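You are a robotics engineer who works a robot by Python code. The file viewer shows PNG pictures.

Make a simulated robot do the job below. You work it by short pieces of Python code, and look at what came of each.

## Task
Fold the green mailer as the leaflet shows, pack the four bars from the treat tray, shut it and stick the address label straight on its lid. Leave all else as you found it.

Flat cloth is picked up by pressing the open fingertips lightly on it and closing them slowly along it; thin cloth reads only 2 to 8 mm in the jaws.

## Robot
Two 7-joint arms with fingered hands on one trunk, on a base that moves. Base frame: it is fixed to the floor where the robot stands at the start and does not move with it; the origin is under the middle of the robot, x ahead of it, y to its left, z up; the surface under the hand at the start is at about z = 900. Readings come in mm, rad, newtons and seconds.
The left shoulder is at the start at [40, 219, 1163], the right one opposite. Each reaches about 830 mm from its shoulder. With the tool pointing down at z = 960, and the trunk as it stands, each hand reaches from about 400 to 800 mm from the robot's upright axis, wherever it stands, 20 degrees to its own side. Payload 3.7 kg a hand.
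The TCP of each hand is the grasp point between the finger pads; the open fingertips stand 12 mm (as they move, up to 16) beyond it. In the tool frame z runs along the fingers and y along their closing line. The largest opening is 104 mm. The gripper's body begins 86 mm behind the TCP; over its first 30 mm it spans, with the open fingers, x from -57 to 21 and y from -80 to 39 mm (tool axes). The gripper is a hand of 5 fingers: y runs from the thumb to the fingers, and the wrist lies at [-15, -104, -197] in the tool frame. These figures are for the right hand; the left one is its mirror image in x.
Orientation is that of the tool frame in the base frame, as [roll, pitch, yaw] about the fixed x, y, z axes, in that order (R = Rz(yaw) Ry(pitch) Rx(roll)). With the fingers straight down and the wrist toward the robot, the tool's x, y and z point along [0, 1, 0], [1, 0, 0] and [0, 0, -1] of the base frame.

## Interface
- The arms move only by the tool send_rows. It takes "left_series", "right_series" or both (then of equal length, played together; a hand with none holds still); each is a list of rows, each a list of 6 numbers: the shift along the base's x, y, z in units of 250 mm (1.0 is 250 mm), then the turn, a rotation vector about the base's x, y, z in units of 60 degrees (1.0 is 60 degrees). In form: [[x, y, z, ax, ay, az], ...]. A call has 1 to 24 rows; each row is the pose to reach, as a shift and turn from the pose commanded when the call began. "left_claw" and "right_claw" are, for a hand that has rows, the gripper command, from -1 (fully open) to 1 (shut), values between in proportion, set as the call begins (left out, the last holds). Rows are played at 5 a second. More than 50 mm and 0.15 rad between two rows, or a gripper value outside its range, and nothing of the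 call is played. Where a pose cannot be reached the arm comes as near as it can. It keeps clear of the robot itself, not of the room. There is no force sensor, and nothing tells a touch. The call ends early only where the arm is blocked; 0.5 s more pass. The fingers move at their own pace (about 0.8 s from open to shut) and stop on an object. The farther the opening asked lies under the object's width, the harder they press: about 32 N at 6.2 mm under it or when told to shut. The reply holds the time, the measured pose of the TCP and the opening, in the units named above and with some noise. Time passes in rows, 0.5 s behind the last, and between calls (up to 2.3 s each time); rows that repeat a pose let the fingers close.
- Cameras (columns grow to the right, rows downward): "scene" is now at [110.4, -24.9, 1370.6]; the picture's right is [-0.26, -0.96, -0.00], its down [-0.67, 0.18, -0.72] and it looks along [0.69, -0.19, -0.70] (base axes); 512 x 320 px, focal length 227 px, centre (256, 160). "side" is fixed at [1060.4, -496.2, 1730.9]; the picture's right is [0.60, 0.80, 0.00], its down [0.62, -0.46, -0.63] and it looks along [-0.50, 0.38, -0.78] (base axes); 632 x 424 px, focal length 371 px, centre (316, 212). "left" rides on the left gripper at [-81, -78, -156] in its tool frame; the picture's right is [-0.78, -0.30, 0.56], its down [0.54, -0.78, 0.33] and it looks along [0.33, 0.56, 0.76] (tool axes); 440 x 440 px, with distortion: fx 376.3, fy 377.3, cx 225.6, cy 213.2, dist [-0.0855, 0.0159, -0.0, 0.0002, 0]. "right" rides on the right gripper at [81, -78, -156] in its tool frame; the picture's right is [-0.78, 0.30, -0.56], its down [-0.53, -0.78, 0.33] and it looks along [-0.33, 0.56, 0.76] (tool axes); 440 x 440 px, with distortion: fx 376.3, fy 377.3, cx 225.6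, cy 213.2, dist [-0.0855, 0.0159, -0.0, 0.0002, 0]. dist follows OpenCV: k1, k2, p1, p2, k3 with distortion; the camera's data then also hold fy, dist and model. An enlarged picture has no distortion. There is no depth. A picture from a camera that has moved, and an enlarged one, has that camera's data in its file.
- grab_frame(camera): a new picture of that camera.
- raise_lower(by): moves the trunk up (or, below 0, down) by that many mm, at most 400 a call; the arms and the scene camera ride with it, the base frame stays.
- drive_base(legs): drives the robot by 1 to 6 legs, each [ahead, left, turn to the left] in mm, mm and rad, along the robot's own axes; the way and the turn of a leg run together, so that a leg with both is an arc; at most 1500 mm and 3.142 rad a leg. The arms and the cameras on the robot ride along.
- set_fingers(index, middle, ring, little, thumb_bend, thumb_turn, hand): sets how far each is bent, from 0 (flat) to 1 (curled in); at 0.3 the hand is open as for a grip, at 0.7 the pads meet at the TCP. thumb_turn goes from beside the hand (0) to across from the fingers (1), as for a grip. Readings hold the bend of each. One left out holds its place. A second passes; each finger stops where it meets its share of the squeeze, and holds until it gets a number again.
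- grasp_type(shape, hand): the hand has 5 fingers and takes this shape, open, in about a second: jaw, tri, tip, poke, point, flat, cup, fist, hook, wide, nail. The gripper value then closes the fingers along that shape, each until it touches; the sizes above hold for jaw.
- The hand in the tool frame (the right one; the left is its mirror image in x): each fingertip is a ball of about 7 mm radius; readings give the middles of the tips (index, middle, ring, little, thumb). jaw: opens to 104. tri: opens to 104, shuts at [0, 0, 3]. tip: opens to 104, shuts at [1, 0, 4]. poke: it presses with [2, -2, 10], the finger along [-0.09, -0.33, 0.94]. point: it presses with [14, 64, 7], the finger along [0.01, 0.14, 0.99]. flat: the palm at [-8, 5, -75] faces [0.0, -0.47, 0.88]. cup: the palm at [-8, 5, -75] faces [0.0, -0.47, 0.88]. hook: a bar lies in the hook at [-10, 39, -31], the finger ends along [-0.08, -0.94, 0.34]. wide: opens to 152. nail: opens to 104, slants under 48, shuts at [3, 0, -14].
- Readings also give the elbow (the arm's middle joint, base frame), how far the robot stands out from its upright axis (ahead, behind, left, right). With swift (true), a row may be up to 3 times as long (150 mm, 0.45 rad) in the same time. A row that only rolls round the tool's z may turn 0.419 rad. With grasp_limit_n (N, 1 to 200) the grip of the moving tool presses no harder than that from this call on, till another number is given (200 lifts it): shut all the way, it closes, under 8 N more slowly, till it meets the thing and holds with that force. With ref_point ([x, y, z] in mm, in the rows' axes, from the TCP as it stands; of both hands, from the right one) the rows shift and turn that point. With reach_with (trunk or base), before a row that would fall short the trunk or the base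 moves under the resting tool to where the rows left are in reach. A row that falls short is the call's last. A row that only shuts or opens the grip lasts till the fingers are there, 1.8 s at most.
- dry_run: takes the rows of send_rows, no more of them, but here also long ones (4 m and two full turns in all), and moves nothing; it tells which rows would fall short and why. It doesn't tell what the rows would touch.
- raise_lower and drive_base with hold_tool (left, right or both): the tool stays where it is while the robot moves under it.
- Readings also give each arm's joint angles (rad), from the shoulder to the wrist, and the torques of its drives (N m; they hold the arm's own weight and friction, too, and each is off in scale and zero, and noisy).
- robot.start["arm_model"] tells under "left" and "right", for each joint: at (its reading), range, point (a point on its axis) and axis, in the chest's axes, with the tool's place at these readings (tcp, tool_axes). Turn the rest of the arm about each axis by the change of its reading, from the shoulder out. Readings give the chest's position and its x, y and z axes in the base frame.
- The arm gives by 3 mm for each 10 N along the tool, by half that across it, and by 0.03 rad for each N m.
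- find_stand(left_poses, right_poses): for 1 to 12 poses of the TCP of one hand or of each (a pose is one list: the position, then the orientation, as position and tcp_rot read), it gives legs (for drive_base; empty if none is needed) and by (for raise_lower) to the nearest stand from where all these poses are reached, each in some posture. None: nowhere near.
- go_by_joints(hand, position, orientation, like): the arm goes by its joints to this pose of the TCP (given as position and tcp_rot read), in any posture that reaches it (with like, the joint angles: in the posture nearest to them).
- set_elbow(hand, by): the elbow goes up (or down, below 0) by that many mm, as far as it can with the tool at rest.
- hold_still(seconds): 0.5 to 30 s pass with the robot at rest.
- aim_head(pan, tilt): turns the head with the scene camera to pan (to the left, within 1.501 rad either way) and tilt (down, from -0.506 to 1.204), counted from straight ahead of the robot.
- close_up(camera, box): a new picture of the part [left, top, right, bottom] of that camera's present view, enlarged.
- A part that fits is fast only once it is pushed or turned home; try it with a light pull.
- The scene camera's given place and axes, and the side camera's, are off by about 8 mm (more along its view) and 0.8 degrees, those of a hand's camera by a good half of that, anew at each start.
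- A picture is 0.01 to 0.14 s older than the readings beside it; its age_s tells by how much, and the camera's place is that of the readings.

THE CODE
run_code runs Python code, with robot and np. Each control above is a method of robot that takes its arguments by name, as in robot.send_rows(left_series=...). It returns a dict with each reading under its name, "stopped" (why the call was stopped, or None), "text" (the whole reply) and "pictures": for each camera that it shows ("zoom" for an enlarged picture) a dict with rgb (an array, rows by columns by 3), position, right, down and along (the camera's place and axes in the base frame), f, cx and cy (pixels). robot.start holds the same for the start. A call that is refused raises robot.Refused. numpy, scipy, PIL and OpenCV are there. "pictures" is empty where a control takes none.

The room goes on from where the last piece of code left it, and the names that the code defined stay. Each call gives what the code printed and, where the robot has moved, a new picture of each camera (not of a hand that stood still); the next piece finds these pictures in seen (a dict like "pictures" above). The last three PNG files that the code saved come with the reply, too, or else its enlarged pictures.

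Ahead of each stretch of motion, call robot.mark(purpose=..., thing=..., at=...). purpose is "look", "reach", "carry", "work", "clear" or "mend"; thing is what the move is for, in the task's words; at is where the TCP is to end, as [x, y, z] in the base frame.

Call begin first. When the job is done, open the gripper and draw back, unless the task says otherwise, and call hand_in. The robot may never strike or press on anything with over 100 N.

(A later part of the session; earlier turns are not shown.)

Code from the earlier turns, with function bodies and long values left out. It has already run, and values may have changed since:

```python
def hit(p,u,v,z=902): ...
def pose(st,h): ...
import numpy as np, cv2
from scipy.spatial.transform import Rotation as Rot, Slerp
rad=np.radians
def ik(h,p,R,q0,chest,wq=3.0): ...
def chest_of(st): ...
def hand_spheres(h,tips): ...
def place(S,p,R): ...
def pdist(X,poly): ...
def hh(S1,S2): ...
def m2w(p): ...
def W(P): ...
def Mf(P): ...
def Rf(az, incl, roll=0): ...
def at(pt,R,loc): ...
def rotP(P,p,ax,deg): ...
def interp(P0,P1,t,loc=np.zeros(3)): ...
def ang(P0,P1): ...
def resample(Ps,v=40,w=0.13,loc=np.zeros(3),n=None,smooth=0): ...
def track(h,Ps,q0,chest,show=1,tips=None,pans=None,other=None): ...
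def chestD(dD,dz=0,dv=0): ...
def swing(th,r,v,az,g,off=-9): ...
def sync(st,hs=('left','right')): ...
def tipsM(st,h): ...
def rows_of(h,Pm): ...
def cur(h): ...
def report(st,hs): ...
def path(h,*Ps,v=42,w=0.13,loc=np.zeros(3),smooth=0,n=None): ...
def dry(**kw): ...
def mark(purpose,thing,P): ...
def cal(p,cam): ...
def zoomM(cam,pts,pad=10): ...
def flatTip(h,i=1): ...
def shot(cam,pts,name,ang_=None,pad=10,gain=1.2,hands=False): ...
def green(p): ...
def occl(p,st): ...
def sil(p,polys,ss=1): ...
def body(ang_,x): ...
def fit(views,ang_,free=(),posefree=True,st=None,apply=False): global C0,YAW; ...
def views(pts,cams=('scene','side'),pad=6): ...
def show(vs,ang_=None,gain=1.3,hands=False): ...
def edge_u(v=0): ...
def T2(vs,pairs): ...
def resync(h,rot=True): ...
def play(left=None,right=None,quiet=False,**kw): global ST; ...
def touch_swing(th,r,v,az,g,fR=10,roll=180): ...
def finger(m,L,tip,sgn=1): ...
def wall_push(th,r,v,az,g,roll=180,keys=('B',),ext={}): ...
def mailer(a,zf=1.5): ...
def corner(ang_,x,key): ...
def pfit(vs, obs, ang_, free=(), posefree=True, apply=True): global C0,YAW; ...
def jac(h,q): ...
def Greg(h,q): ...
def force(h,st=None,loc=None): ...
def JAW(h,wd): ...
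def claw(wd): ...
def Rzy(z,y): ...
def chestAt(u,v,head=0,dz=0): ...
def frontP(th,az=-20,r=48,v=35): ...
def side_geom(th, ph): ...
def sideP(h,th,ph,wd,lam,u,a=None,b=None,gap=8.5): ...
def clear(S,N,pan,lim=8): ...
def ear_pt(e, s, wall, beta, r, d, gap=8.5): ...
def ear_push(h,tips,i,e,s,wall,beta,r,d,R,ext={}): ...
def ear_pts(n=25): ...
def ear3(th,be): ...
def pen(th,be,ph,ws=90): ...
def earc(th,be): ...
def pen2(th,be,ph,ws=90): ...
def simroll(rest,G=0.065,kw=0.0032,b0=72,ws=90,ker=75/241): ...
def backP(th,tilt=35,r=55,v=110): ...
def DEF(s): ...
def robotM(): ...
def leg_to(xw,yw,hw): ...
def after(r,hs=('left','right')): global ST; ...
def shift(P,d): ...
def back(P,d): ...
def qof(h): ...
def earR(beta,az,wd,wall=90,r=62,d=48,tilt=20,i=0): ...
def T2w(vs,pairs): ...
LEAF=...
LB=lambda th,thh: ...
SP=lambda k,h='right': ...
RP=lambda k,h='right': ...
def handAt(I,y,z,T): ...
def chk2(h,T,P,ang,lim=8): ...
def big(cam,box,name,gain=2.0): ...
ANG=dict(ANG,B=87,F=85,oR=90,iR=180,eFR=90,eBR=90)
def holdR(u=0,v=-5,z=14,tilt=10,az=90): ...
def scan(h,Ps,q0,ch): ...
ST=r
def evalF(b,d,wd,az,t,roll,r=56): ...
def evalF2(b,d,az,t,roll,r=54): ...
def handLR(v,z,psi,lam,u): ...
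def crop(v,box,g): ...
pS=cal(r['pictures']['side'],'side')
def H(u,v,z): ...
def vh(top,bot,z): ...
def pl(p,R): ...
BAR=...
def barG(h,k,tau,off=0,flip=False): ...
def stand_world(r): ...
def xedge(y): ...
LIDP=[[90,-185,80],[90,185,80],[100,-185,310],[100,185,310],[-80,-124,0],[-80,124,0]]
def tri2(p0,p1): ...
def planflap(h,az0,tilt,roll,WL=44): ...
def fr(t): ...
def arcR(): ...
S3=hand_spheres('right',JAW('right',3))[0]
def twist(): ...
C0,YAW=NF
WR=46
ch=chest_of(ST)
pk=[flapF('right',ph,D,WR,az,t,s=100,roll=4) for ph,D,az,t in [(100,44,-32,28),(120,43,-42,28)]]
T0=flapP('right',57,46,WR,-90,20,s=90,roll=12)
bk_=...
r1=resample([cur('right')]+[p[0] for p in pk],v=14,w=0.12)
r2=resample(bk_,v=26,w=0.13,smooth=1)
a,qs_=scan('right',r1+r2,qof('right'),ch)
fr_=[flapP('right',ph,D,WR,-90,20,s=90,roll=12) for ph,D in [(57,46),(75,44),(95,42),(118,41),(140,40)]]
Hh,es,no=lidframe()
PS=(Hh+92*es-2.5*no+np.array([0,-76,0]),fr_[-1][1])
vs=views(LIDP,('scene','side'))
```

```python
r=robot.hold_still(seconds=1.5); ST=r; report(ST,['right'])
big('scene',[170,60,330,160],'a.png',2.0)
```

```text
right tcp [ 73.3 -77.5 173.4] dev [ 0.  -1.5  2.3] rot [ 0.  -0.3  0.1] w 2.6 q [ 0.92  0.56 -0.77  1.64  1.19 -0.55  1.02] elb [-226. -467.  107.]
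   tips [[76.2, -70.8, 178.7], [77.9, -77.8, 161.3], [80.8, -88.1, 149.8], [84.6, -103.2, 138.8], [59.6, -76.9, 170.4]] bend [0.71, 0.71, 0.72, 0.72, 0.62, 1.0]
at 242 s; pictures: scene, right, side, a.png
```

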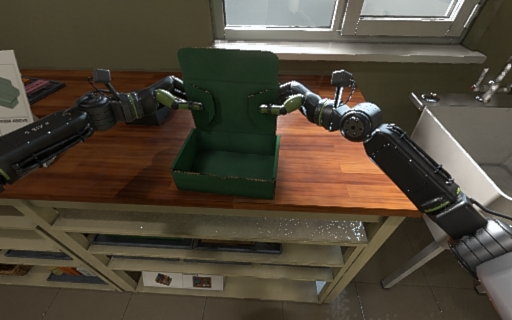

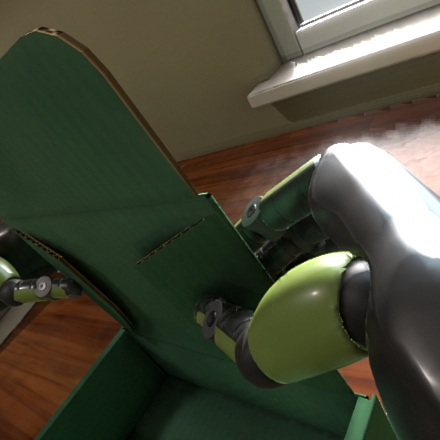

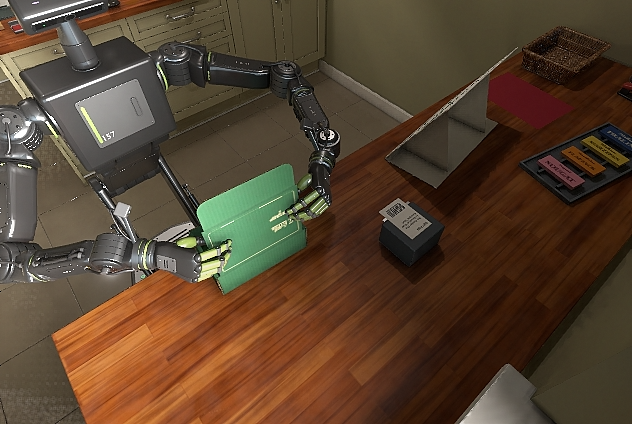

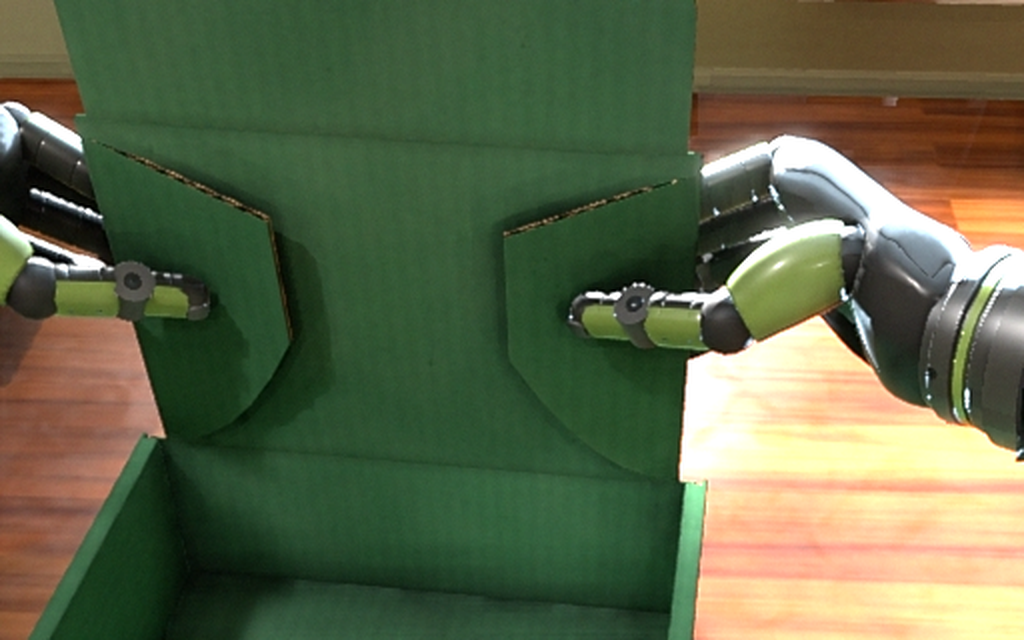

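```python
DEF('''
def tuckG(ph,D,v,tilt,lead,a=None):
    """right-hand pinch on the tuck flap, fingers on its outer face"""
    H,es,no=lidframe(a); d=lambda p:(es*np.cos(rad(p))-no*np.sin(rad(p)),es*np.sin(rad(p))+no*np.cos(rad(p)))
    al,_=d(ph); al2,m2=d(ph+lead)
    R=Rzy(-al2*np.cos(rad(tilt))+np.array([0,1.,0])*np.sin(rad(tilt)),m2)
    return (H+152*es+np.array([0,v,0])+D*al-3*R[:,2],R)
''')
ch=chest_of(ST); WR=50; c_=cur('right'); A_=dict(ANG,fR=88,fL=176)
LS=place(hand_spheres('left',np.array(ST['left_fingertips']))[0],*Mf(pose(ST,'left'))); SWr=hand_spheres('right',JAW('right',WR))[0]
for tilt,v in[(20,0),(30,0),(40,0),(30,-30),(45,-30)]:
    tk=[tuckG(100*t,42,v,tilt,12-24*max(0,(t-0.3)/0.7)) for t in np.linspace(0,1,9)]
    pre=back(tk[0],55); o1=shift(c_,[0,-66,4])
    tr=resample([c_,o1,(np.array([40,-165,265.]),interp(o1,pre,0.35)[1]),(np.array([35,-110,335.]),interp(o1,pre,0.75)[1]),pre,tk[0]],v=42,w=0.14,smooth=1)
    a,qs_=scan('right',tr+tk,qof('right'),ch)
    print(tilt,v,a,len(tr),np.round(qs_[-9],2),np.round(qs_[-1],2),[c for P in tr[2:] for c in chk('right',WR,P,A_,8)],chk('right',3,tk[-1],dict(A_,tuck=100),8),round(min(hh(place(S3,*P),LS) for P in tk)))
```

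```text
20 0 0.55(j6@7) 10 [ 1.7   0.18 -1.23  1.42  0.83 -1.38  1.36] [ 1.32  0.25 -1.77  1.69 -1.02 -1.45  1.95] [] ['tuck:midT -3'] 83
30 0 0.59(j4@14) 10 [ 1.58  0.25 -1.12  1.51  0.79 -1.29  1.39] [ 1.16  0.36 -1.56  1.7  -1.22 -1.13  2.05] [] ['F:wrist -3', 'eFR:wrist -1', 'tuck:midT -4', 'oR:wrist 4', 'sR:wrist 7', 'iR:wrist 7'] 83
40 0 0.60(j4@14) 10 [ 1.47  0.3  -1.03  1.57  0.76 -1.17  1.42] [ 0.93  0.38 -1.23  1.68 -1.51 -0.74  2.25] ['tuck:palm -3'] ['F:wrist -13', 'eFR:wrist -11', 'tuck:ringT -4', 'oR:wrist -11', 'sR:wrist -8', 'iR:wrist -5'] 83
30 -30 0.52(j4@13) 9 [ 1.56  0.33 -1.09  1.58  0.81 -1.3   1.36] [ 1.08  0.44 -1.46  1.77 -1.27 -1.06  2.05] [] ['F:wrist 2', 'eFR:wrist 3', 'tuck:midT -4', 'oR:wrist 6'] 108
45 -30 0.37(j2@17) 9 [ 1.38  0.4  -0.95  1.65  0.79 -1.1   1.39] [ 0.41 -0.03 -0.36  1.71 -0.85  0.28  1.13] [] ['tuck:ringT -5'] 107
at 242 s; pictures: none, as the robot has not moved
```

```python
tk=[tuckG(100*t,42,0,20,12-24*max(0,(t-0.3)/0.7)) for t in np.linspace(0,1,9)]
print(chk('right',3,tk[-1],dict(A_,tuck=100),30))
mark('reach','green mailer (tuck flap)',tk[0])
play(right=[c_],right_claw=claw(WR),quiet=True)
pre=back(tk[0],55); o1=shift(c_,[-2,-68,4])
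tr=resample([c_,shift(c_,[-7,-30,2]),o1],v=20)+resample([o1,(np.array([40,-165,265.]),interp(o1,pre,0.35)[1]),(np.array([35,-110,338.]),interp(o1,pre,0.75)[1]),pre,back(tk[0],22)],v=42,w=0.14,smooth=1)
play(right=tr)
ANG.update(fR=88)
vs=views(LIDP,('scene','side'))
show6(vs,ANG,[0,0,0,0,0,0],gain=1.5,keys=['B','F','lid','tuck','fL','fR','oL','oR'])
```

```text
['F:wrist 11', 'eFR:wrist 22', 'lid:ringT 26', 'tuck:midT -3', 'oR:wrist 28', 'sR:wrist 29', 'iR:wrist 29']
right tcp [ 61.8 -10.4 295.7] dev [-0.5 -1.8  0.1] rot [-0.2 -0.1  0.2] w 50.2 q [ 1.7   0.19 -1.15  1.45  0.83 -1.45  1.32] elb [-154. -348.  314.]
   tips [[92.5, -3.3, 302.6], [94.4, -19.7, 297.6], [95.6, -36.1, 295.8], [94.8, -54.2, 302.0], [30.8, -10.1, 283.3]] bend [0.51, 0.51, 0.51, 0.51, 0.51, 1.0]
at 248 s; pictures: scene, right, side, o1.png, o2.png
```

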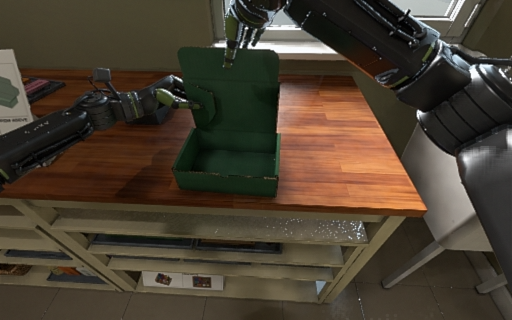

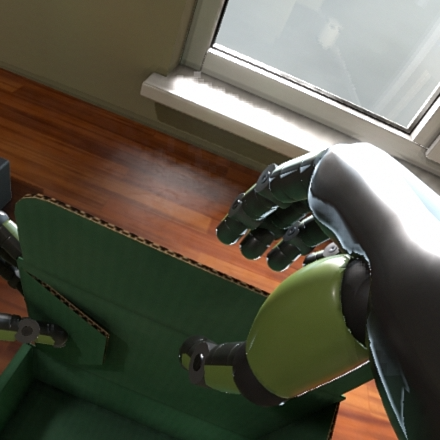

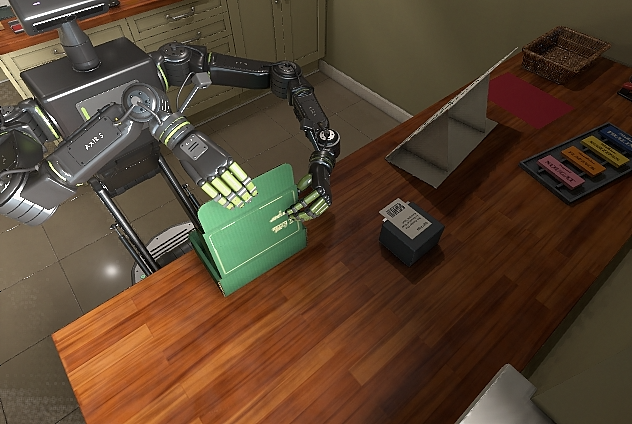

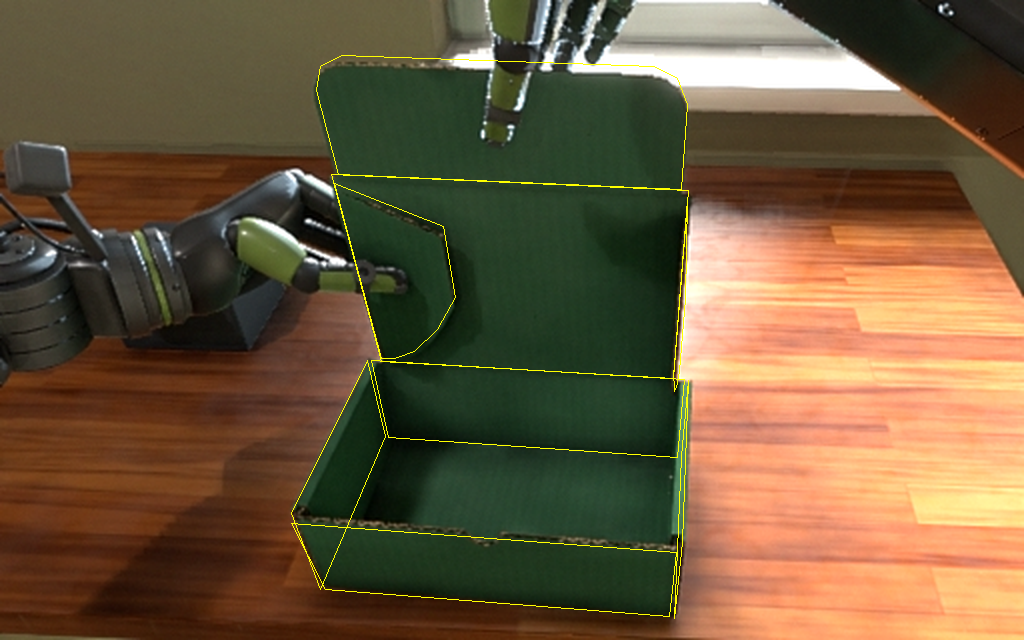

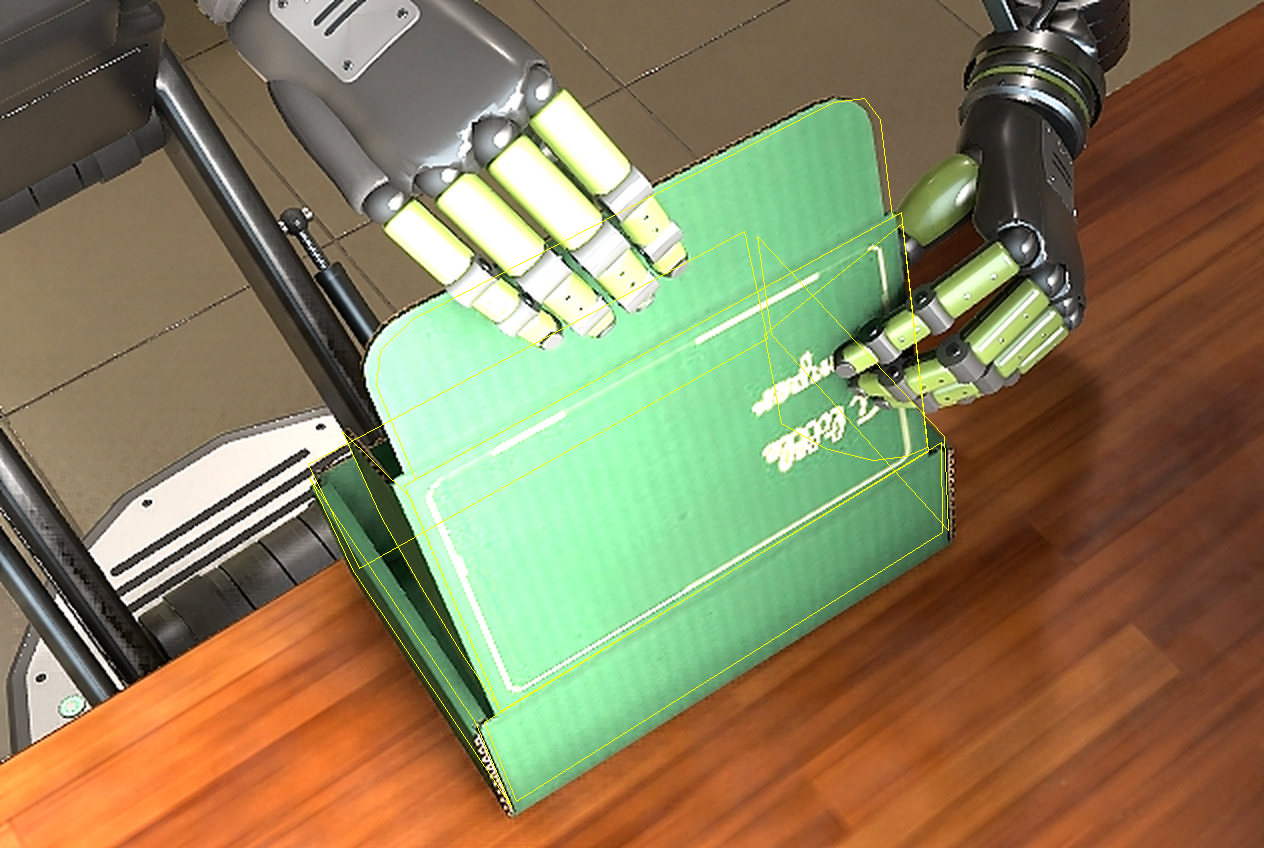

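```python
ANG.update(lid=6.5)
tk=[tuckG(100*t,42,0,20,12-28*max(0,(t-0.35)/0.65)) for t in np.linspace(0,1,15)]
mark('work','green mailer (tuck flap)',tk[-1])
play(right=path('right',tk[0],n=2),quiet=True)
play(right=[tk[0]],right_claw=1.0)
print([round(float(ang(a,b)),2) for a,b in zip(tk[:-1],tk[1:])])
if ST['right_grip_width']<5:
    play(right=resample(tk,v=15,w=0.135)); force('right'); report(ST,['left'])
ANG.update(tuck=100)
vs=views(LIDP,('scene','side'))
show6(vs,ANG,[0,0,0,0,0,0],gain=1.5,keys=['B','F','lid','tuck','fL','fR','oL','oR'])
```

```text
right tcp [ 66.   -2.5 274.6] dev [-0.2 -1.4 -1. ] rot [-0.2 -0.1  0.7] w 0.0 q [ 1.67  0.18 -1.17  1.46  0.79 -1.42  1.34] elb [-153. -346.  298.]
   tips [[69.9, 5.5, 274.3], [70.5, -13.6, 268.5], [70.6, -27.4, 265.5], [69.6, -46.8, 271.9], [59.8, -1.0, 271.6]] bend [0.7, 0.71, 0.71, 0.72, 0.7, 1.0]
[0.12, 0.12, 0.12, 0.12, 0.12, 0.07, 0.07, 0.07, 0.07, 0.07, 0.07, 0.07, 0.07, 0.07]
right tcp [ 23.4  -1.9 229.8] dev [-3.4 -0.9  9.3] rot [-0.9 -1.4  0.4] w 0.0 q [ 1.4   0.26 -1.82  1.76 -0.92 -1.49  1.93] elb [-159. -372.  204.]
   tips [[24.9, 5.2, 233.7], [31.6, -13.1, 235.7], [34.3, -27.2, 235.7], [27.4, -47.5, 234.6], [25.0, -1.0, 223.4]] bend [0.7, 0.71, 0.7, 0.71, 0.7, 1.0]
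right pushes with [  2.9  -2.5 -11.7] dtau [-7.29  2.82 -2.13 -1.29  2.81  0.23  0.33]
left tcp [ 83.2  79.1 168.5] dev [-1.6  0.7  1.5] rot [-0.3 -0.1 -0. ] w 0.0 q [ 1.36  0.84 -1.44  1.24 -0.21  0.59  2.74] elb [-307.  340.  217.]
   tips [[82.7, 74.6, 172.7], [86.9, 79.0, 156.9], [90.4, 88.5, 143.6], [95.9, 104.5, 135.5], [68.4, 77.5, 161.5]] bend [0.71, 0.72, 0.72, 0.72, 0.63, 1.0]
at 254 s; pictures: scene, right, side, o1.png, o2.png
```

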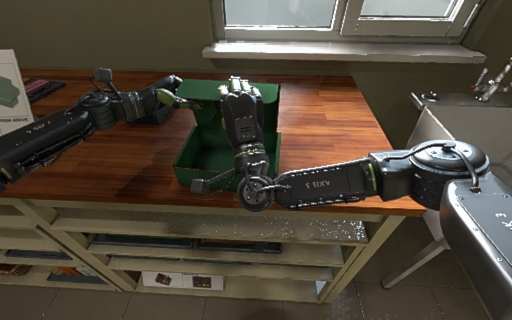

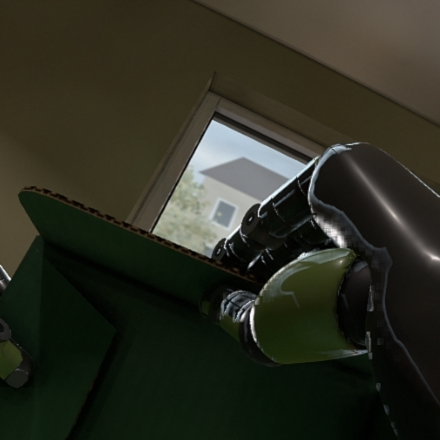

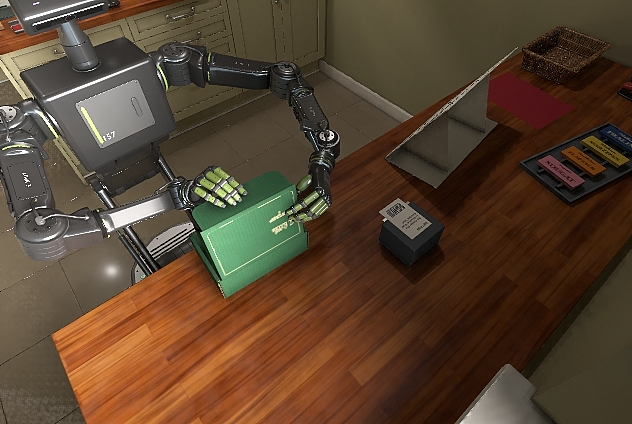

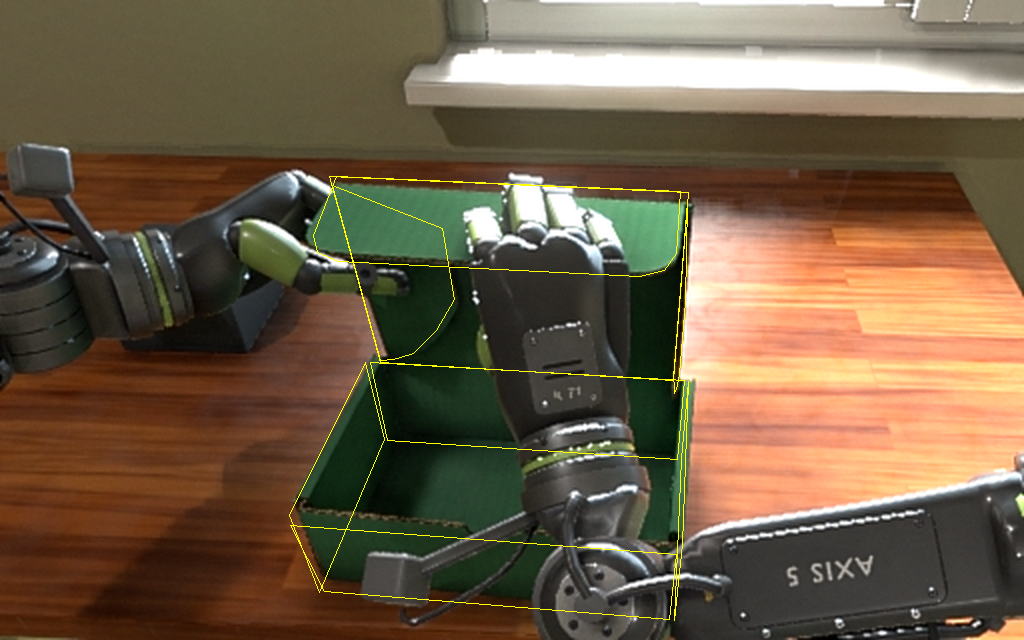

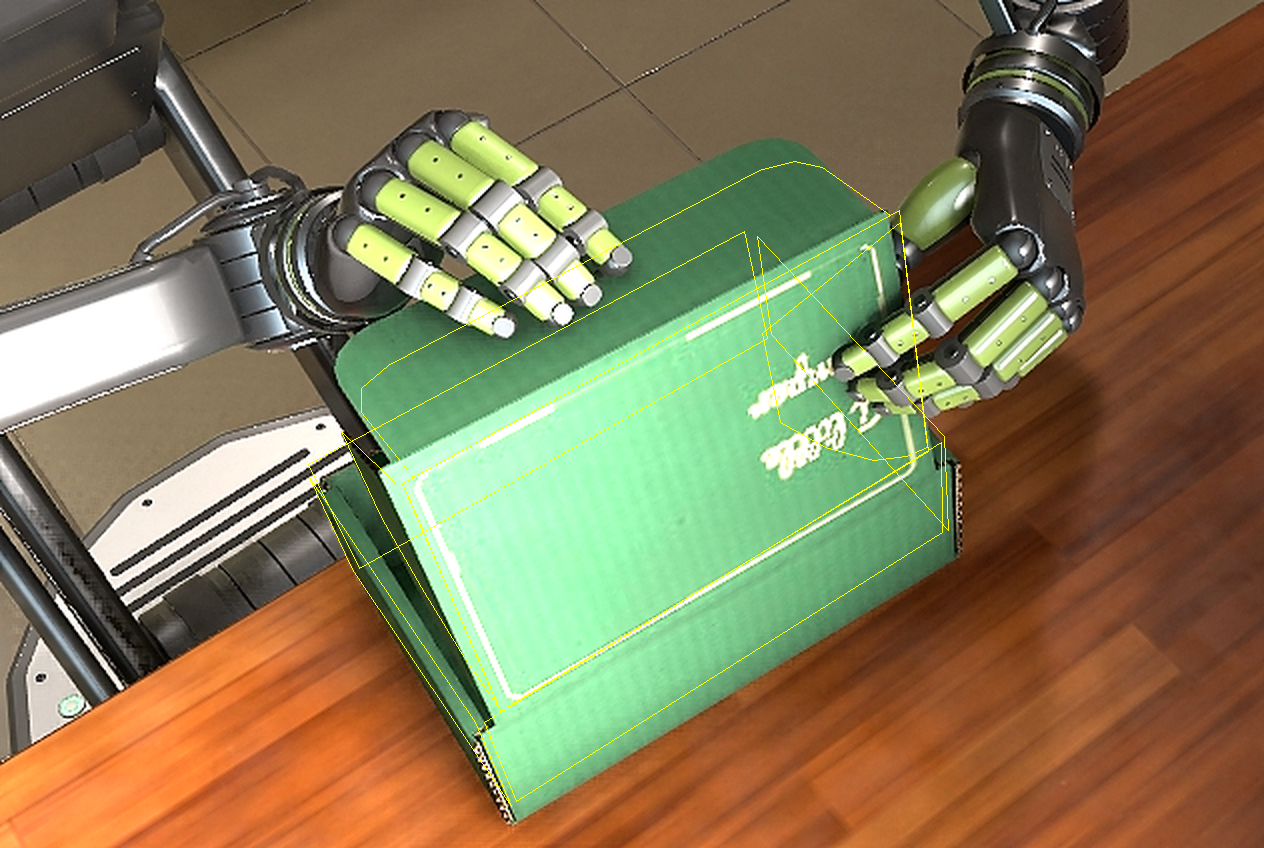

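```python
reframe([5,0,0,0,0,0]); ANG.update(lid=9.5,B=87)
WR=44; c_=cur('right'); print(np.round(c_[1].T,2))
k1=tuckF('right',85,44,WR,20,10,v=-14); k2=tuckF('right',106,42,WR,20,24,v=-14)
RR=(np.array([-75,-50,255.]),k2[0][1])
r1=resample([c_,k1[0],k2[0]],v=14,w=0.12); r2=resample([k2[0],shift(k2[0],[-12,0,26]),shift(k2[0],[-42,-8,48]),RR],v=28,smooth=1)
print([(np.round(k[0][0]),k[1]) for k in(k1,k2)],chk('right',WR,k2[0],dict(ANG,tuck=106),25),[chk('right',WR,P,dict(ANG,tuck=51),6) for P in r2],scan('right',r1+r2,qof('right'),chest_of(ST))[0])
play(right=[c_],right_claw=claw(WR),quiet=True)
play(right=r1,quiet=True)
big('right',[0,100,340,440],'a.png',2.2)
mark('clear','green mailer (tuck flap)',RR)
play(right=r2)
ANG.update(tuck=51)
vs=views(LIDP,('scene','side'))
show6(vs,ANG,[0,0,0,0,0,0],gain=1.5,keys=['B','F','lid','tuck','fL','fR','oL','oR'])
```

```text
C0 [ 516.1 -312. ] yaw 1.15 edge [-98, -103, -108, -112, -116]
[[-0.34  0.94  0.01]
 [ 0.03  0.    1.  ]
 [ 0.94  0.34 -0.02]]
[(array([  7.,  -8., 212.]), 'midT'), (array([  3., -10., 201.]), 'midT')] ['tuck:midT -0'] [['tuck:ring -3'], ['tuck:ring -0'], [], [], []] 0.18(j4@8)
right tcp [-76.  -51.8 257.1] dev [-1.  -1.8  2.1] rot [-0.4 -0.2  0.3] w 43.7 q [ 1.52  0.4  -1.62  2.36 -0.3  -1.7   1.55] elb [-162. -411.  248.]
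   tips [[-64.0, -40.6, 282.2], [-57.4, -56.6, 281.4], [-55.4, -72.8, 285.0], [-59.9, -89.9, 291.5], [-85.1, -55.5, 228.1]] bend [0.54, 0.53, 0.53, 0.53, 0.53, 1.0]
at 258 s; pictures: scene, right, side, a.png, o1.png, o2.png
```

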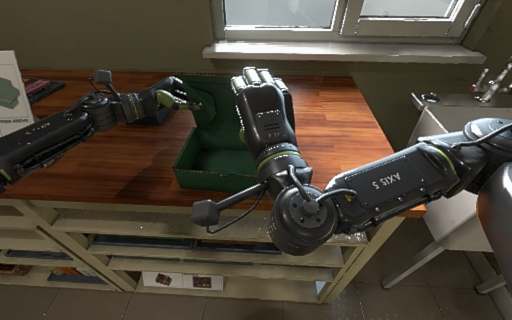

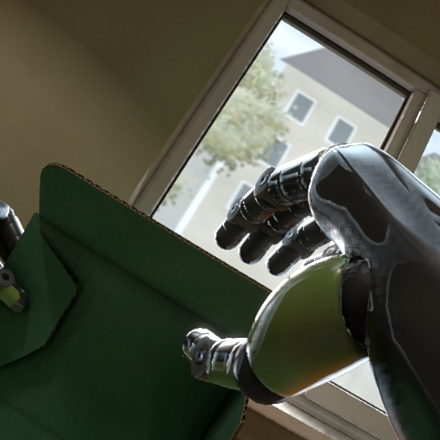

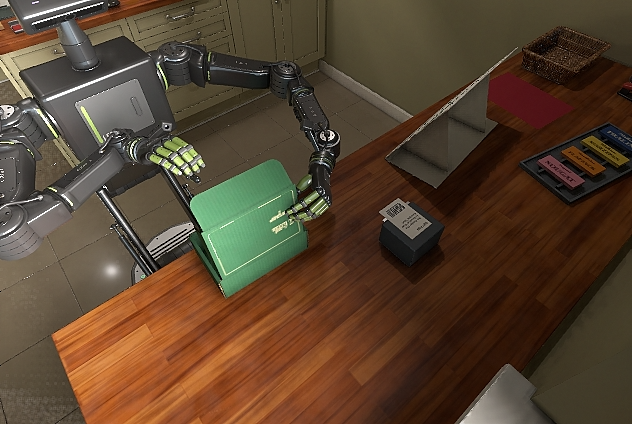

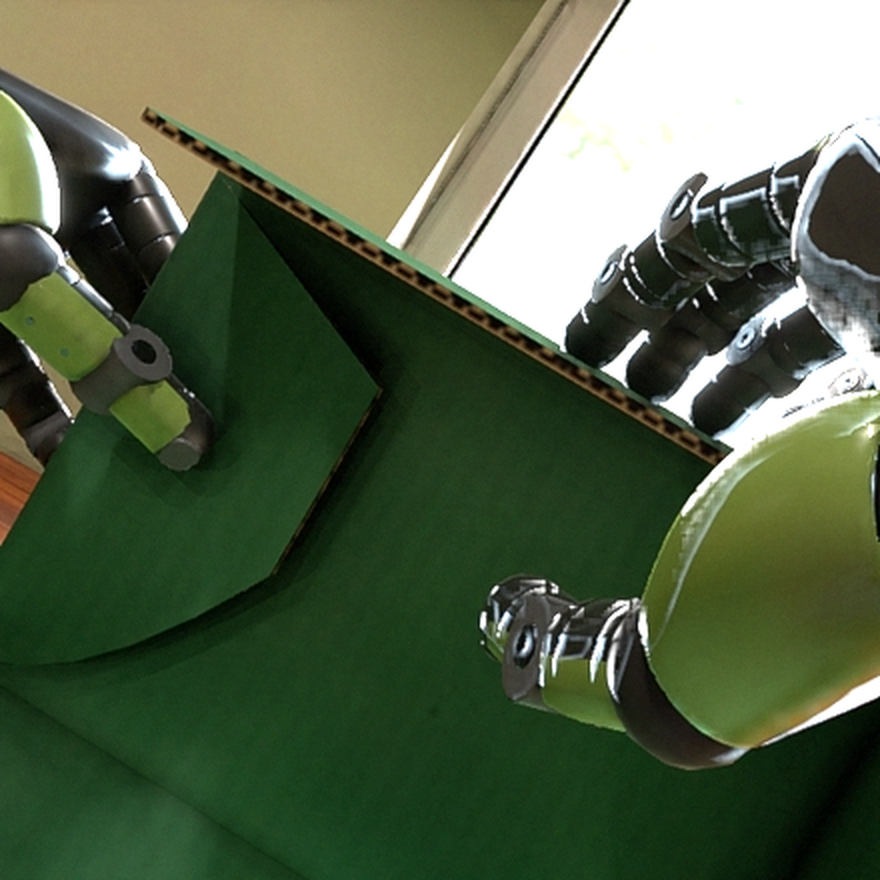

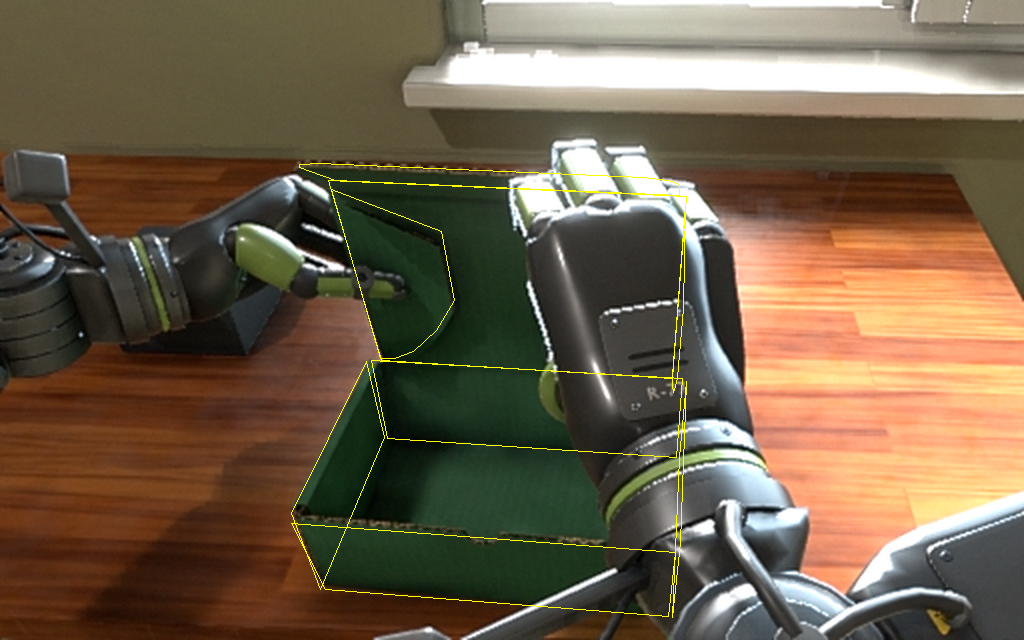

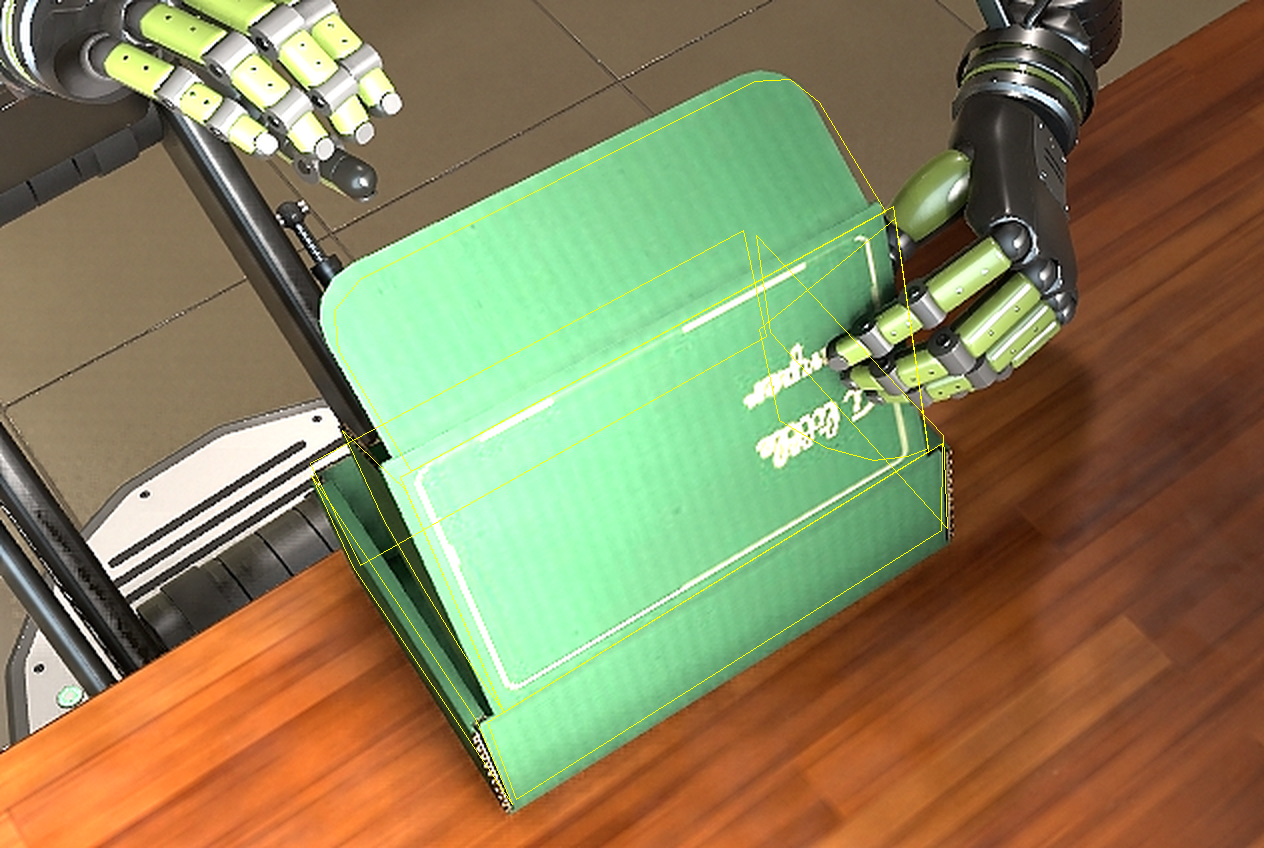

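```python
ANG.update(lid=11,tuck=50)
BOXF=(C0.copy(),YAW)
def world():
    global C0,YAW
    C0,YAW=np.array([0.,0.]),0.0
def boxframe():
    global C0,YAW
    C0,YAW=BOXF[0].copy(),BOXF[1]
world()
def wm(P): return (P[0]-np.array([0,0,900.]),P[1])
def gb(k,tau=15,off=8,dz=0): return shift(wm(barG('left',k,tau,off,flip=True)),[0,0,dz])
print(np.round(gb('blue')[1].T,2), chestAt(70,850,-80)[0])
qs0=[1.3,1.6,-0.6,0.8,1.9,-1.6,-0.8]
for x,y,hd in[(66,850,-80),(66,800,-80),(66,900,-80),(66,850,-70),(66,850,-88)]:
    c=chestAt(x,y,hd); out=[]
    for tau in(12,18,24):
        row=[]
        for k in BAR:
            r=ik('left',*W(gb(k,tau)),qs0,c); row.append('%.2f%s'%(r[0][3],'!%.0f'%r[1] if r[1]>1 else ''))
        out.append(' '.join(row))
    print((x,y,hd),out,np.round(r[0],2))
```

```text
[[ 0.96 -0.13  0.26]
 [-0.14 -0.99 -0.  ]
 [ 0.26 -0.04 -0.97]] [  74.   850.  1162.5]
(66, 850, -80) ['0.92 0.98 0.87 0.63', '1.08 1.12 1.03 0.84', '1.21 1.25 1.16 0.99'] [ 1.95  2.15 -1.69  0.99  1.94 -1.22 -1.71]
(66, 800, -80) ['1.02 1.00 0.82 0.41', '1.16 1.15 0.98 0.69', '1.28 1.27 1.12 0.87'] [ 2.01  2.17 -1.6   0.87  1.85 -1.35 -1.83]
(66, 900, -80) ['0.77 0.91 0.88 0.74', '0.95 1.07 1.04 0.93', '1.09 1.20 1.17 1.07'] [ 1.89  2.1  -1.76  1.07  1.99 -1.09 -1.62]
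(66, 850, -70) ['0.77 0.90 0.85 0.68', '0.95 1.06 1.01 0.88', '1.10 1.19 1.15 1.03'] [ 1.66  1.9  -1.8   1.03  2.28 -1.   -1.74]
(66, 850, -88) ['0.97 0.98 0.82 0.48', '1.12 1.13 0.99 0.74', '1.25 1.25 1.13 0.90'] [ 2.02  2.29 -1.49  0.9   1.75 -1.37 -1.77]
at 258 s; pictures: none, as the robot has not moved
```

```python
STAND=(52.,870.,-78.); TAU=14; OFF=6
def body2w(P,st):
    a=rad(st[2]); Rz=np.array([[np.cos(a),-np.sin(a),0],[np.sin(a),np.cos(a),0],[0,0,1]]); return (Rz@P[0]+np.array([st[0],st[1],0]),Rz@P[1])
def w2body(P,st):
    a=rad(st[2]); Rz=np.array([[np.cos(a),-np.sin(a),0],[np.sin(a),np.cos(a),0],[0,0,1]]); return (Rz.T@(P[0]-np.array([st[0],st[1],0])),Rz.T@P[1])
def standnow():
    x,y,h=ST['robot x, y, heading']; return (x,y,np.degrees(h))
cS=chestAt(*STAND); Gb=gb('blue',TAU,OFF,3.5); Bb=w2body(Gb,STAND); print(np.round(Bb[0]))
CARRY=(np.array([135,660,120.]),Bb[1])
seq=[body2w(CARRY,STAND),shift(Gb,[0,0,60]),Gb]+[gb(k,TAU,OFF,3.5) for k in('yellow','orange','pink')]+[shift(gb('pink',TAU,OFF),[0,0,60]),shift(gb('orange',TAU,OFF),[-50,60,90]),body2w(CARRY,STAND)]
qc0=ik('left',*W(seq[0]),[1.7,2.0,-1.5,1.6,1.9,-1.6,-1.5],cS)[0]; print(np.round(qc0,2))
sq=resample(seq,v=45); a,qs_=scan('left',sq,qc0,cS); print(a,np.round(qs_[-1],2))
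print([int(min((pdist(X[:,:3],poly)-X[:,3]).min() for poly in LEAF)) for X in [arm_spheres('left',P,q,cS)[0] for P,q in zip(sq,qs_)]])
# swing to the front and place
ch=chest_of(ST); now=standnow()
front=(np.array([470,60,140.]),Rot.from_rotvec([0,0,rad(15)]).as_matrix()@Bb[1])
sw=resample([CARRY,(np.array([330,540,130.]),interp(CARRY,front,.3)[1]),(np.array([450,300,140.]),interp(CARRY,front,.7)[1]),front],v=45,smooth=1)
a,q2=scan('left',[body2w(P,now) for P in sw],qs_[-1],ch); print(a,np.round(q2[::4],2))
# from the lid
CL=cur('left'); print(np.round(CL[0]))
Pa=(CL[0]+np.array([-6,72,4.]),CL[1]); qa=ik('left',*W(Pa),qof('left'),ch)[0]
for t in np.linspace(0,1,11):
    q=qa*(1-t)+qc0*t; P=fkM('left',q,ch); X=arm_spheres('left',P,q,ch)[0]
    print(round(t,1),np.round(P[0]),int(min((pdist(X[:,:3],poly)-X[:,3]).min() for poly in LEAF)),int(X[:,2].min()))
```

```text
[164. 814.  28.]
[ 1.81  2.35 -1.4   1.65  1.89 -1.41 -1.12]
0.22(j2@20) [ 1.84  2.34 -1.4   1.65  1.87 -1.44 -1.11]
[267, 294, 323, 335, 333, 311, 290, 273, 259, 244, 225, 204, 207, 226, 234, 237, 241, 235, 231, 234, 245]
0.27(j2@0) [[ 1.84  2.3  -1.43  1.75  1.83 -1.36 -0.97]
 [ 1.77  1.98 -1.48  1.97  1.58 -1.16 -0.36]
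 [ 1.73  1.58 -1.47  2.2   1.26 -1.27  0.37]
 [ 1.76  0.99 -1.53  2.17  1.1  -1.52  0.94]
 [ 1.88  0.39 -1.68  1.92  1.17 -1.6   1.34]]
[ 594. -232.  167.]
0.0 [ 588. -160.  171.] 130 1047
0.1 [608. -63. 219.] 106 1096
0.2 [603.  45. 257.] 64 1127
0.3 [568. 155. 277.] 6 1145
0.4 [506. 250. 277.] 32 1144
0.5 [425. 319. 259.] 83 1127
0.6 [334. 354. 227.] 142 1100
0.7 [246. 355. 192.] 203 1071
0.8 [166. 328. 159.] 264 1046
0.9 [ 99. 282. 135.] 323 1027
1.0 [ 45. 224. 120.] 373 1012
at 258 s; pictures: none, as the robot has not moved
```

```python
for p,z in[((170,366),0),((600,150),0),((0,108),900),((270,18),900),((644,136),0),((808,250),0)]: print(p,np.round(hit(pS,p[0]/2,p[1]/2,z)))
def sim_legs(st,legs,n=12):
    x,y,h=st[0],st[1],rad(st[2]); out=[(x,y,np.degrees(h))]
    for a,l,t in legs:
        for k in range(n):
            m=h+t/n/2; x+=(a*np.cos(m)-l*np.sin(m))/n; y+=(a*np.sin(m)+l*np.cos(m))/n; h+=t/n; out.append((x,y,np.degrees(h)))
    return out
def leg_between(s0,s1):
    d=rad(s1[2]-s0[2]); a=rad(s0[2])+d/2; s=np.sinc(d/2/np.pi); D=np.array(s1[:2])-np.array(s0[:2])
    return [float((D[0]*np.cos(a)+D[1]*np.sin(a))/s),float((-D[0]*np.sin(a)+D[1]*np.cos(a))/s),float(d)]
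boxframe(); BOXW=[np.array([m2w(p) for p in v]) for k,v in mailer(dict(ANG,fL=88,fR=88)).items() if k in('lid','tuck','fL','fR','F','oL','oR')]
cR=cur('right'); RRp=W((np.array([-95,-235,215.]),cR[1])); cL=cur('left'); La=W(shift(cL,[-4,72,5])); Lb=W(shift(cL,[-30,105,12])); world()
def arm_all(h,Pw,q,ch):
    X,q=arm_spheres(h,wm(Pw),q,ch); r=ik(h,*Pw,q,ch); el,sh=np.array(r[3][3]),np.array(r[3][1])
    return np.vstack([X]+[np.r_[sh+(el-sh)*t,62] for t in np.linspace(0,1,6)]),q
XLs,_=arm_all('left',Lb,qof('left'),ch); XRs,qRr=arm_all('right',RRp,qof('right'),ch); print(np.round(qRr,2),scan('right',resample([wm(W(cur('right')))if False else cur('right'),wm(RRp)]),qof('right'),ch)[0])
def sweep(Xw,st0,sts):
    out=[]
    B=np.array([w2body((p,np.eye(3)),st0)[0] for p in Xw[:,:3]])
    for s in sts:
        a=rad(s[2]); X=B@np.array([[np.cos(a),np.sin(a),0],[-np.sin(a),np.cos(a),0],[0,0,1]])+[s[0],s[1],0]
        out.append((int(min((pdist(X,p)-Xw[:,3]).min() for p in LEAF)),int(min((pdist(X,p)-Xw[:,3]).min() for p in BOXW)),int((X[:,0]-Xw[:,3]).min()),int((X[:,1]+Xw[:,3]).max())))
    return np.array(out)
S1=(-215,-290,0); S2=(-300,870,-78)
legs=[leg_between(now,S1),leg_between(S1,S2)]; sts=sim_legs(now,legs); print(np.round(legs,2),np.round(np.array(sts).min(0)))
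o=sweep(np.vstack([XLs,XRs]),now,sts); print(o.min(0),o.max(0))
c2=chestAt(*S2); qb=ik('left',*Lb,qof('left'),ch)[0]; out=[]
for t in np.linspace(0,1,11):
    q=qb*(1-t)+qc0*t; P=fkM('left',q,c2); X=arm_spheres('left',P,q,c2)[0]; out.append(int(min((pdist(X[:,:3],poly)-X[:,3]).min() for poly in LEAF)))
print(out)
```

```text
(170, 366) [-1149.  -720.     0.]
(600, 150) [-1370.  1115.     0.]
(0, 108) [-1038.  -689.   900.]
(270, 18) [-1134.   -51.   900.]
(644, 136) [-1348.  1334.     0.]
(808, 250) [-353. 1345.    0.]
[ 1.53  1.23 -2.02  2.47 -0.94 -1.13  2.08] -34.45(j4@3)
[[-194.94  166.16   -0.11]
 [-861.04  917.2    -1.36]] [-465. -445.  -78.]
[ 111   56 -853  119] [219 561 -63 944]
[166, 131, 100, 73, 31, -5, 15, 49, 103, 153, 200]
at 258 s; pictures: none, as the robot has not moved
```

```python
S2=(-420,870,-78); c2=chestAt(*S2); out=[]
for t in np.linspace(0,1,11):
    q=qb*(1-t)+qc0*t; P=fkM('left',q,c2); X=arm_spheres('left',P,q,c2)[0]; out.append(int(min((pdist(X[:,:3],poly)-X[:,3]).min() for poly in LEAF)))
print(out)
boxframe()
RRp=(np.array([-15,-250,205.]),cR[1]); rr=resample([cR,(np.array([-58,-150,240.]),cR[1]),RRp],n=7,smooth=1)
print(scan('right',rr,qof('right'),ch)[0],[chk('right',44,P,dict(ANG,fR=88),25) for P in rr])
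cL=cur('left'); ll=resample([cL,shift(cL,[-8,30,5]),shift(cL,[-8,72,7]),shift(cL,[-30,105,12])],n=7,smooth=1)
print(leaf_clear('left',ll),scan('left',ll,qof('left'),ch)[0])
mark('clear','green mailer (left lid flap)',ll[-1])
play(left=[shift(cL,[0,0,2])],left_claw=claw(50),quiet=True)
play(left=ll,right=rr)
ANG.update(fL=88,fR=88)
vs=views(LIDP,('scene','side'))
show6(vs,ANG,[0,0,0,0,0,0],gain=1.5,keys=['B','F','lid','tuck','fL','fR','oL','oR'])
```

```text
[275, 240, 209, 183, 135, 66, 20, 48, 118, 181, 245]
-2.64(j4@3) [[], [], [], [], [], [], []]
[184, 170, 155, 139, 127, 119, 111] 0.32(j7@0)
left tcp [ 49.1 184.2 178.4] dev [-0.6  0.8 -0.6] rot [-0.2  0.  -0.2] w 50.5 q [ 1.35  0.99 -1.4   1.13 -0.18  0.86  2.7 ] elb [-352.  371.  227.]
   tips [[78.4, 177.3, 191.2], [82.5, 182.6, 175.1], [89.0, 192.8, 161.9], [92.9, 207.6, 153.2], [17.2, 182.9, 168.1]] bend [0.51, 0.51, 0.51, 0.51, 0.5, 1.0]
right tcp [ -15.2 -254.2  206.8] dev [-0.2 -4.2  1.8] rot [-0.4 -0.2  0.3] w 43.7 q [ 1.41  1.23 -1.7   2.39 -0.64 -0.99  1.91] elb [-323. -619.  241.]
   tips [[-3.1, -243.0, 231.8], [3.5, -259.0, 231.1], [5.4, -275.2, 234.7], [0.9, -292.3, 241.2], [-24.3, -257.9, 177.8]] bend [0.54, 0.53, 0.53, 0.53, 0.53, 1.0]
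at 262 s; pictures: scene, right, left, side, o1.png, o2.png
```

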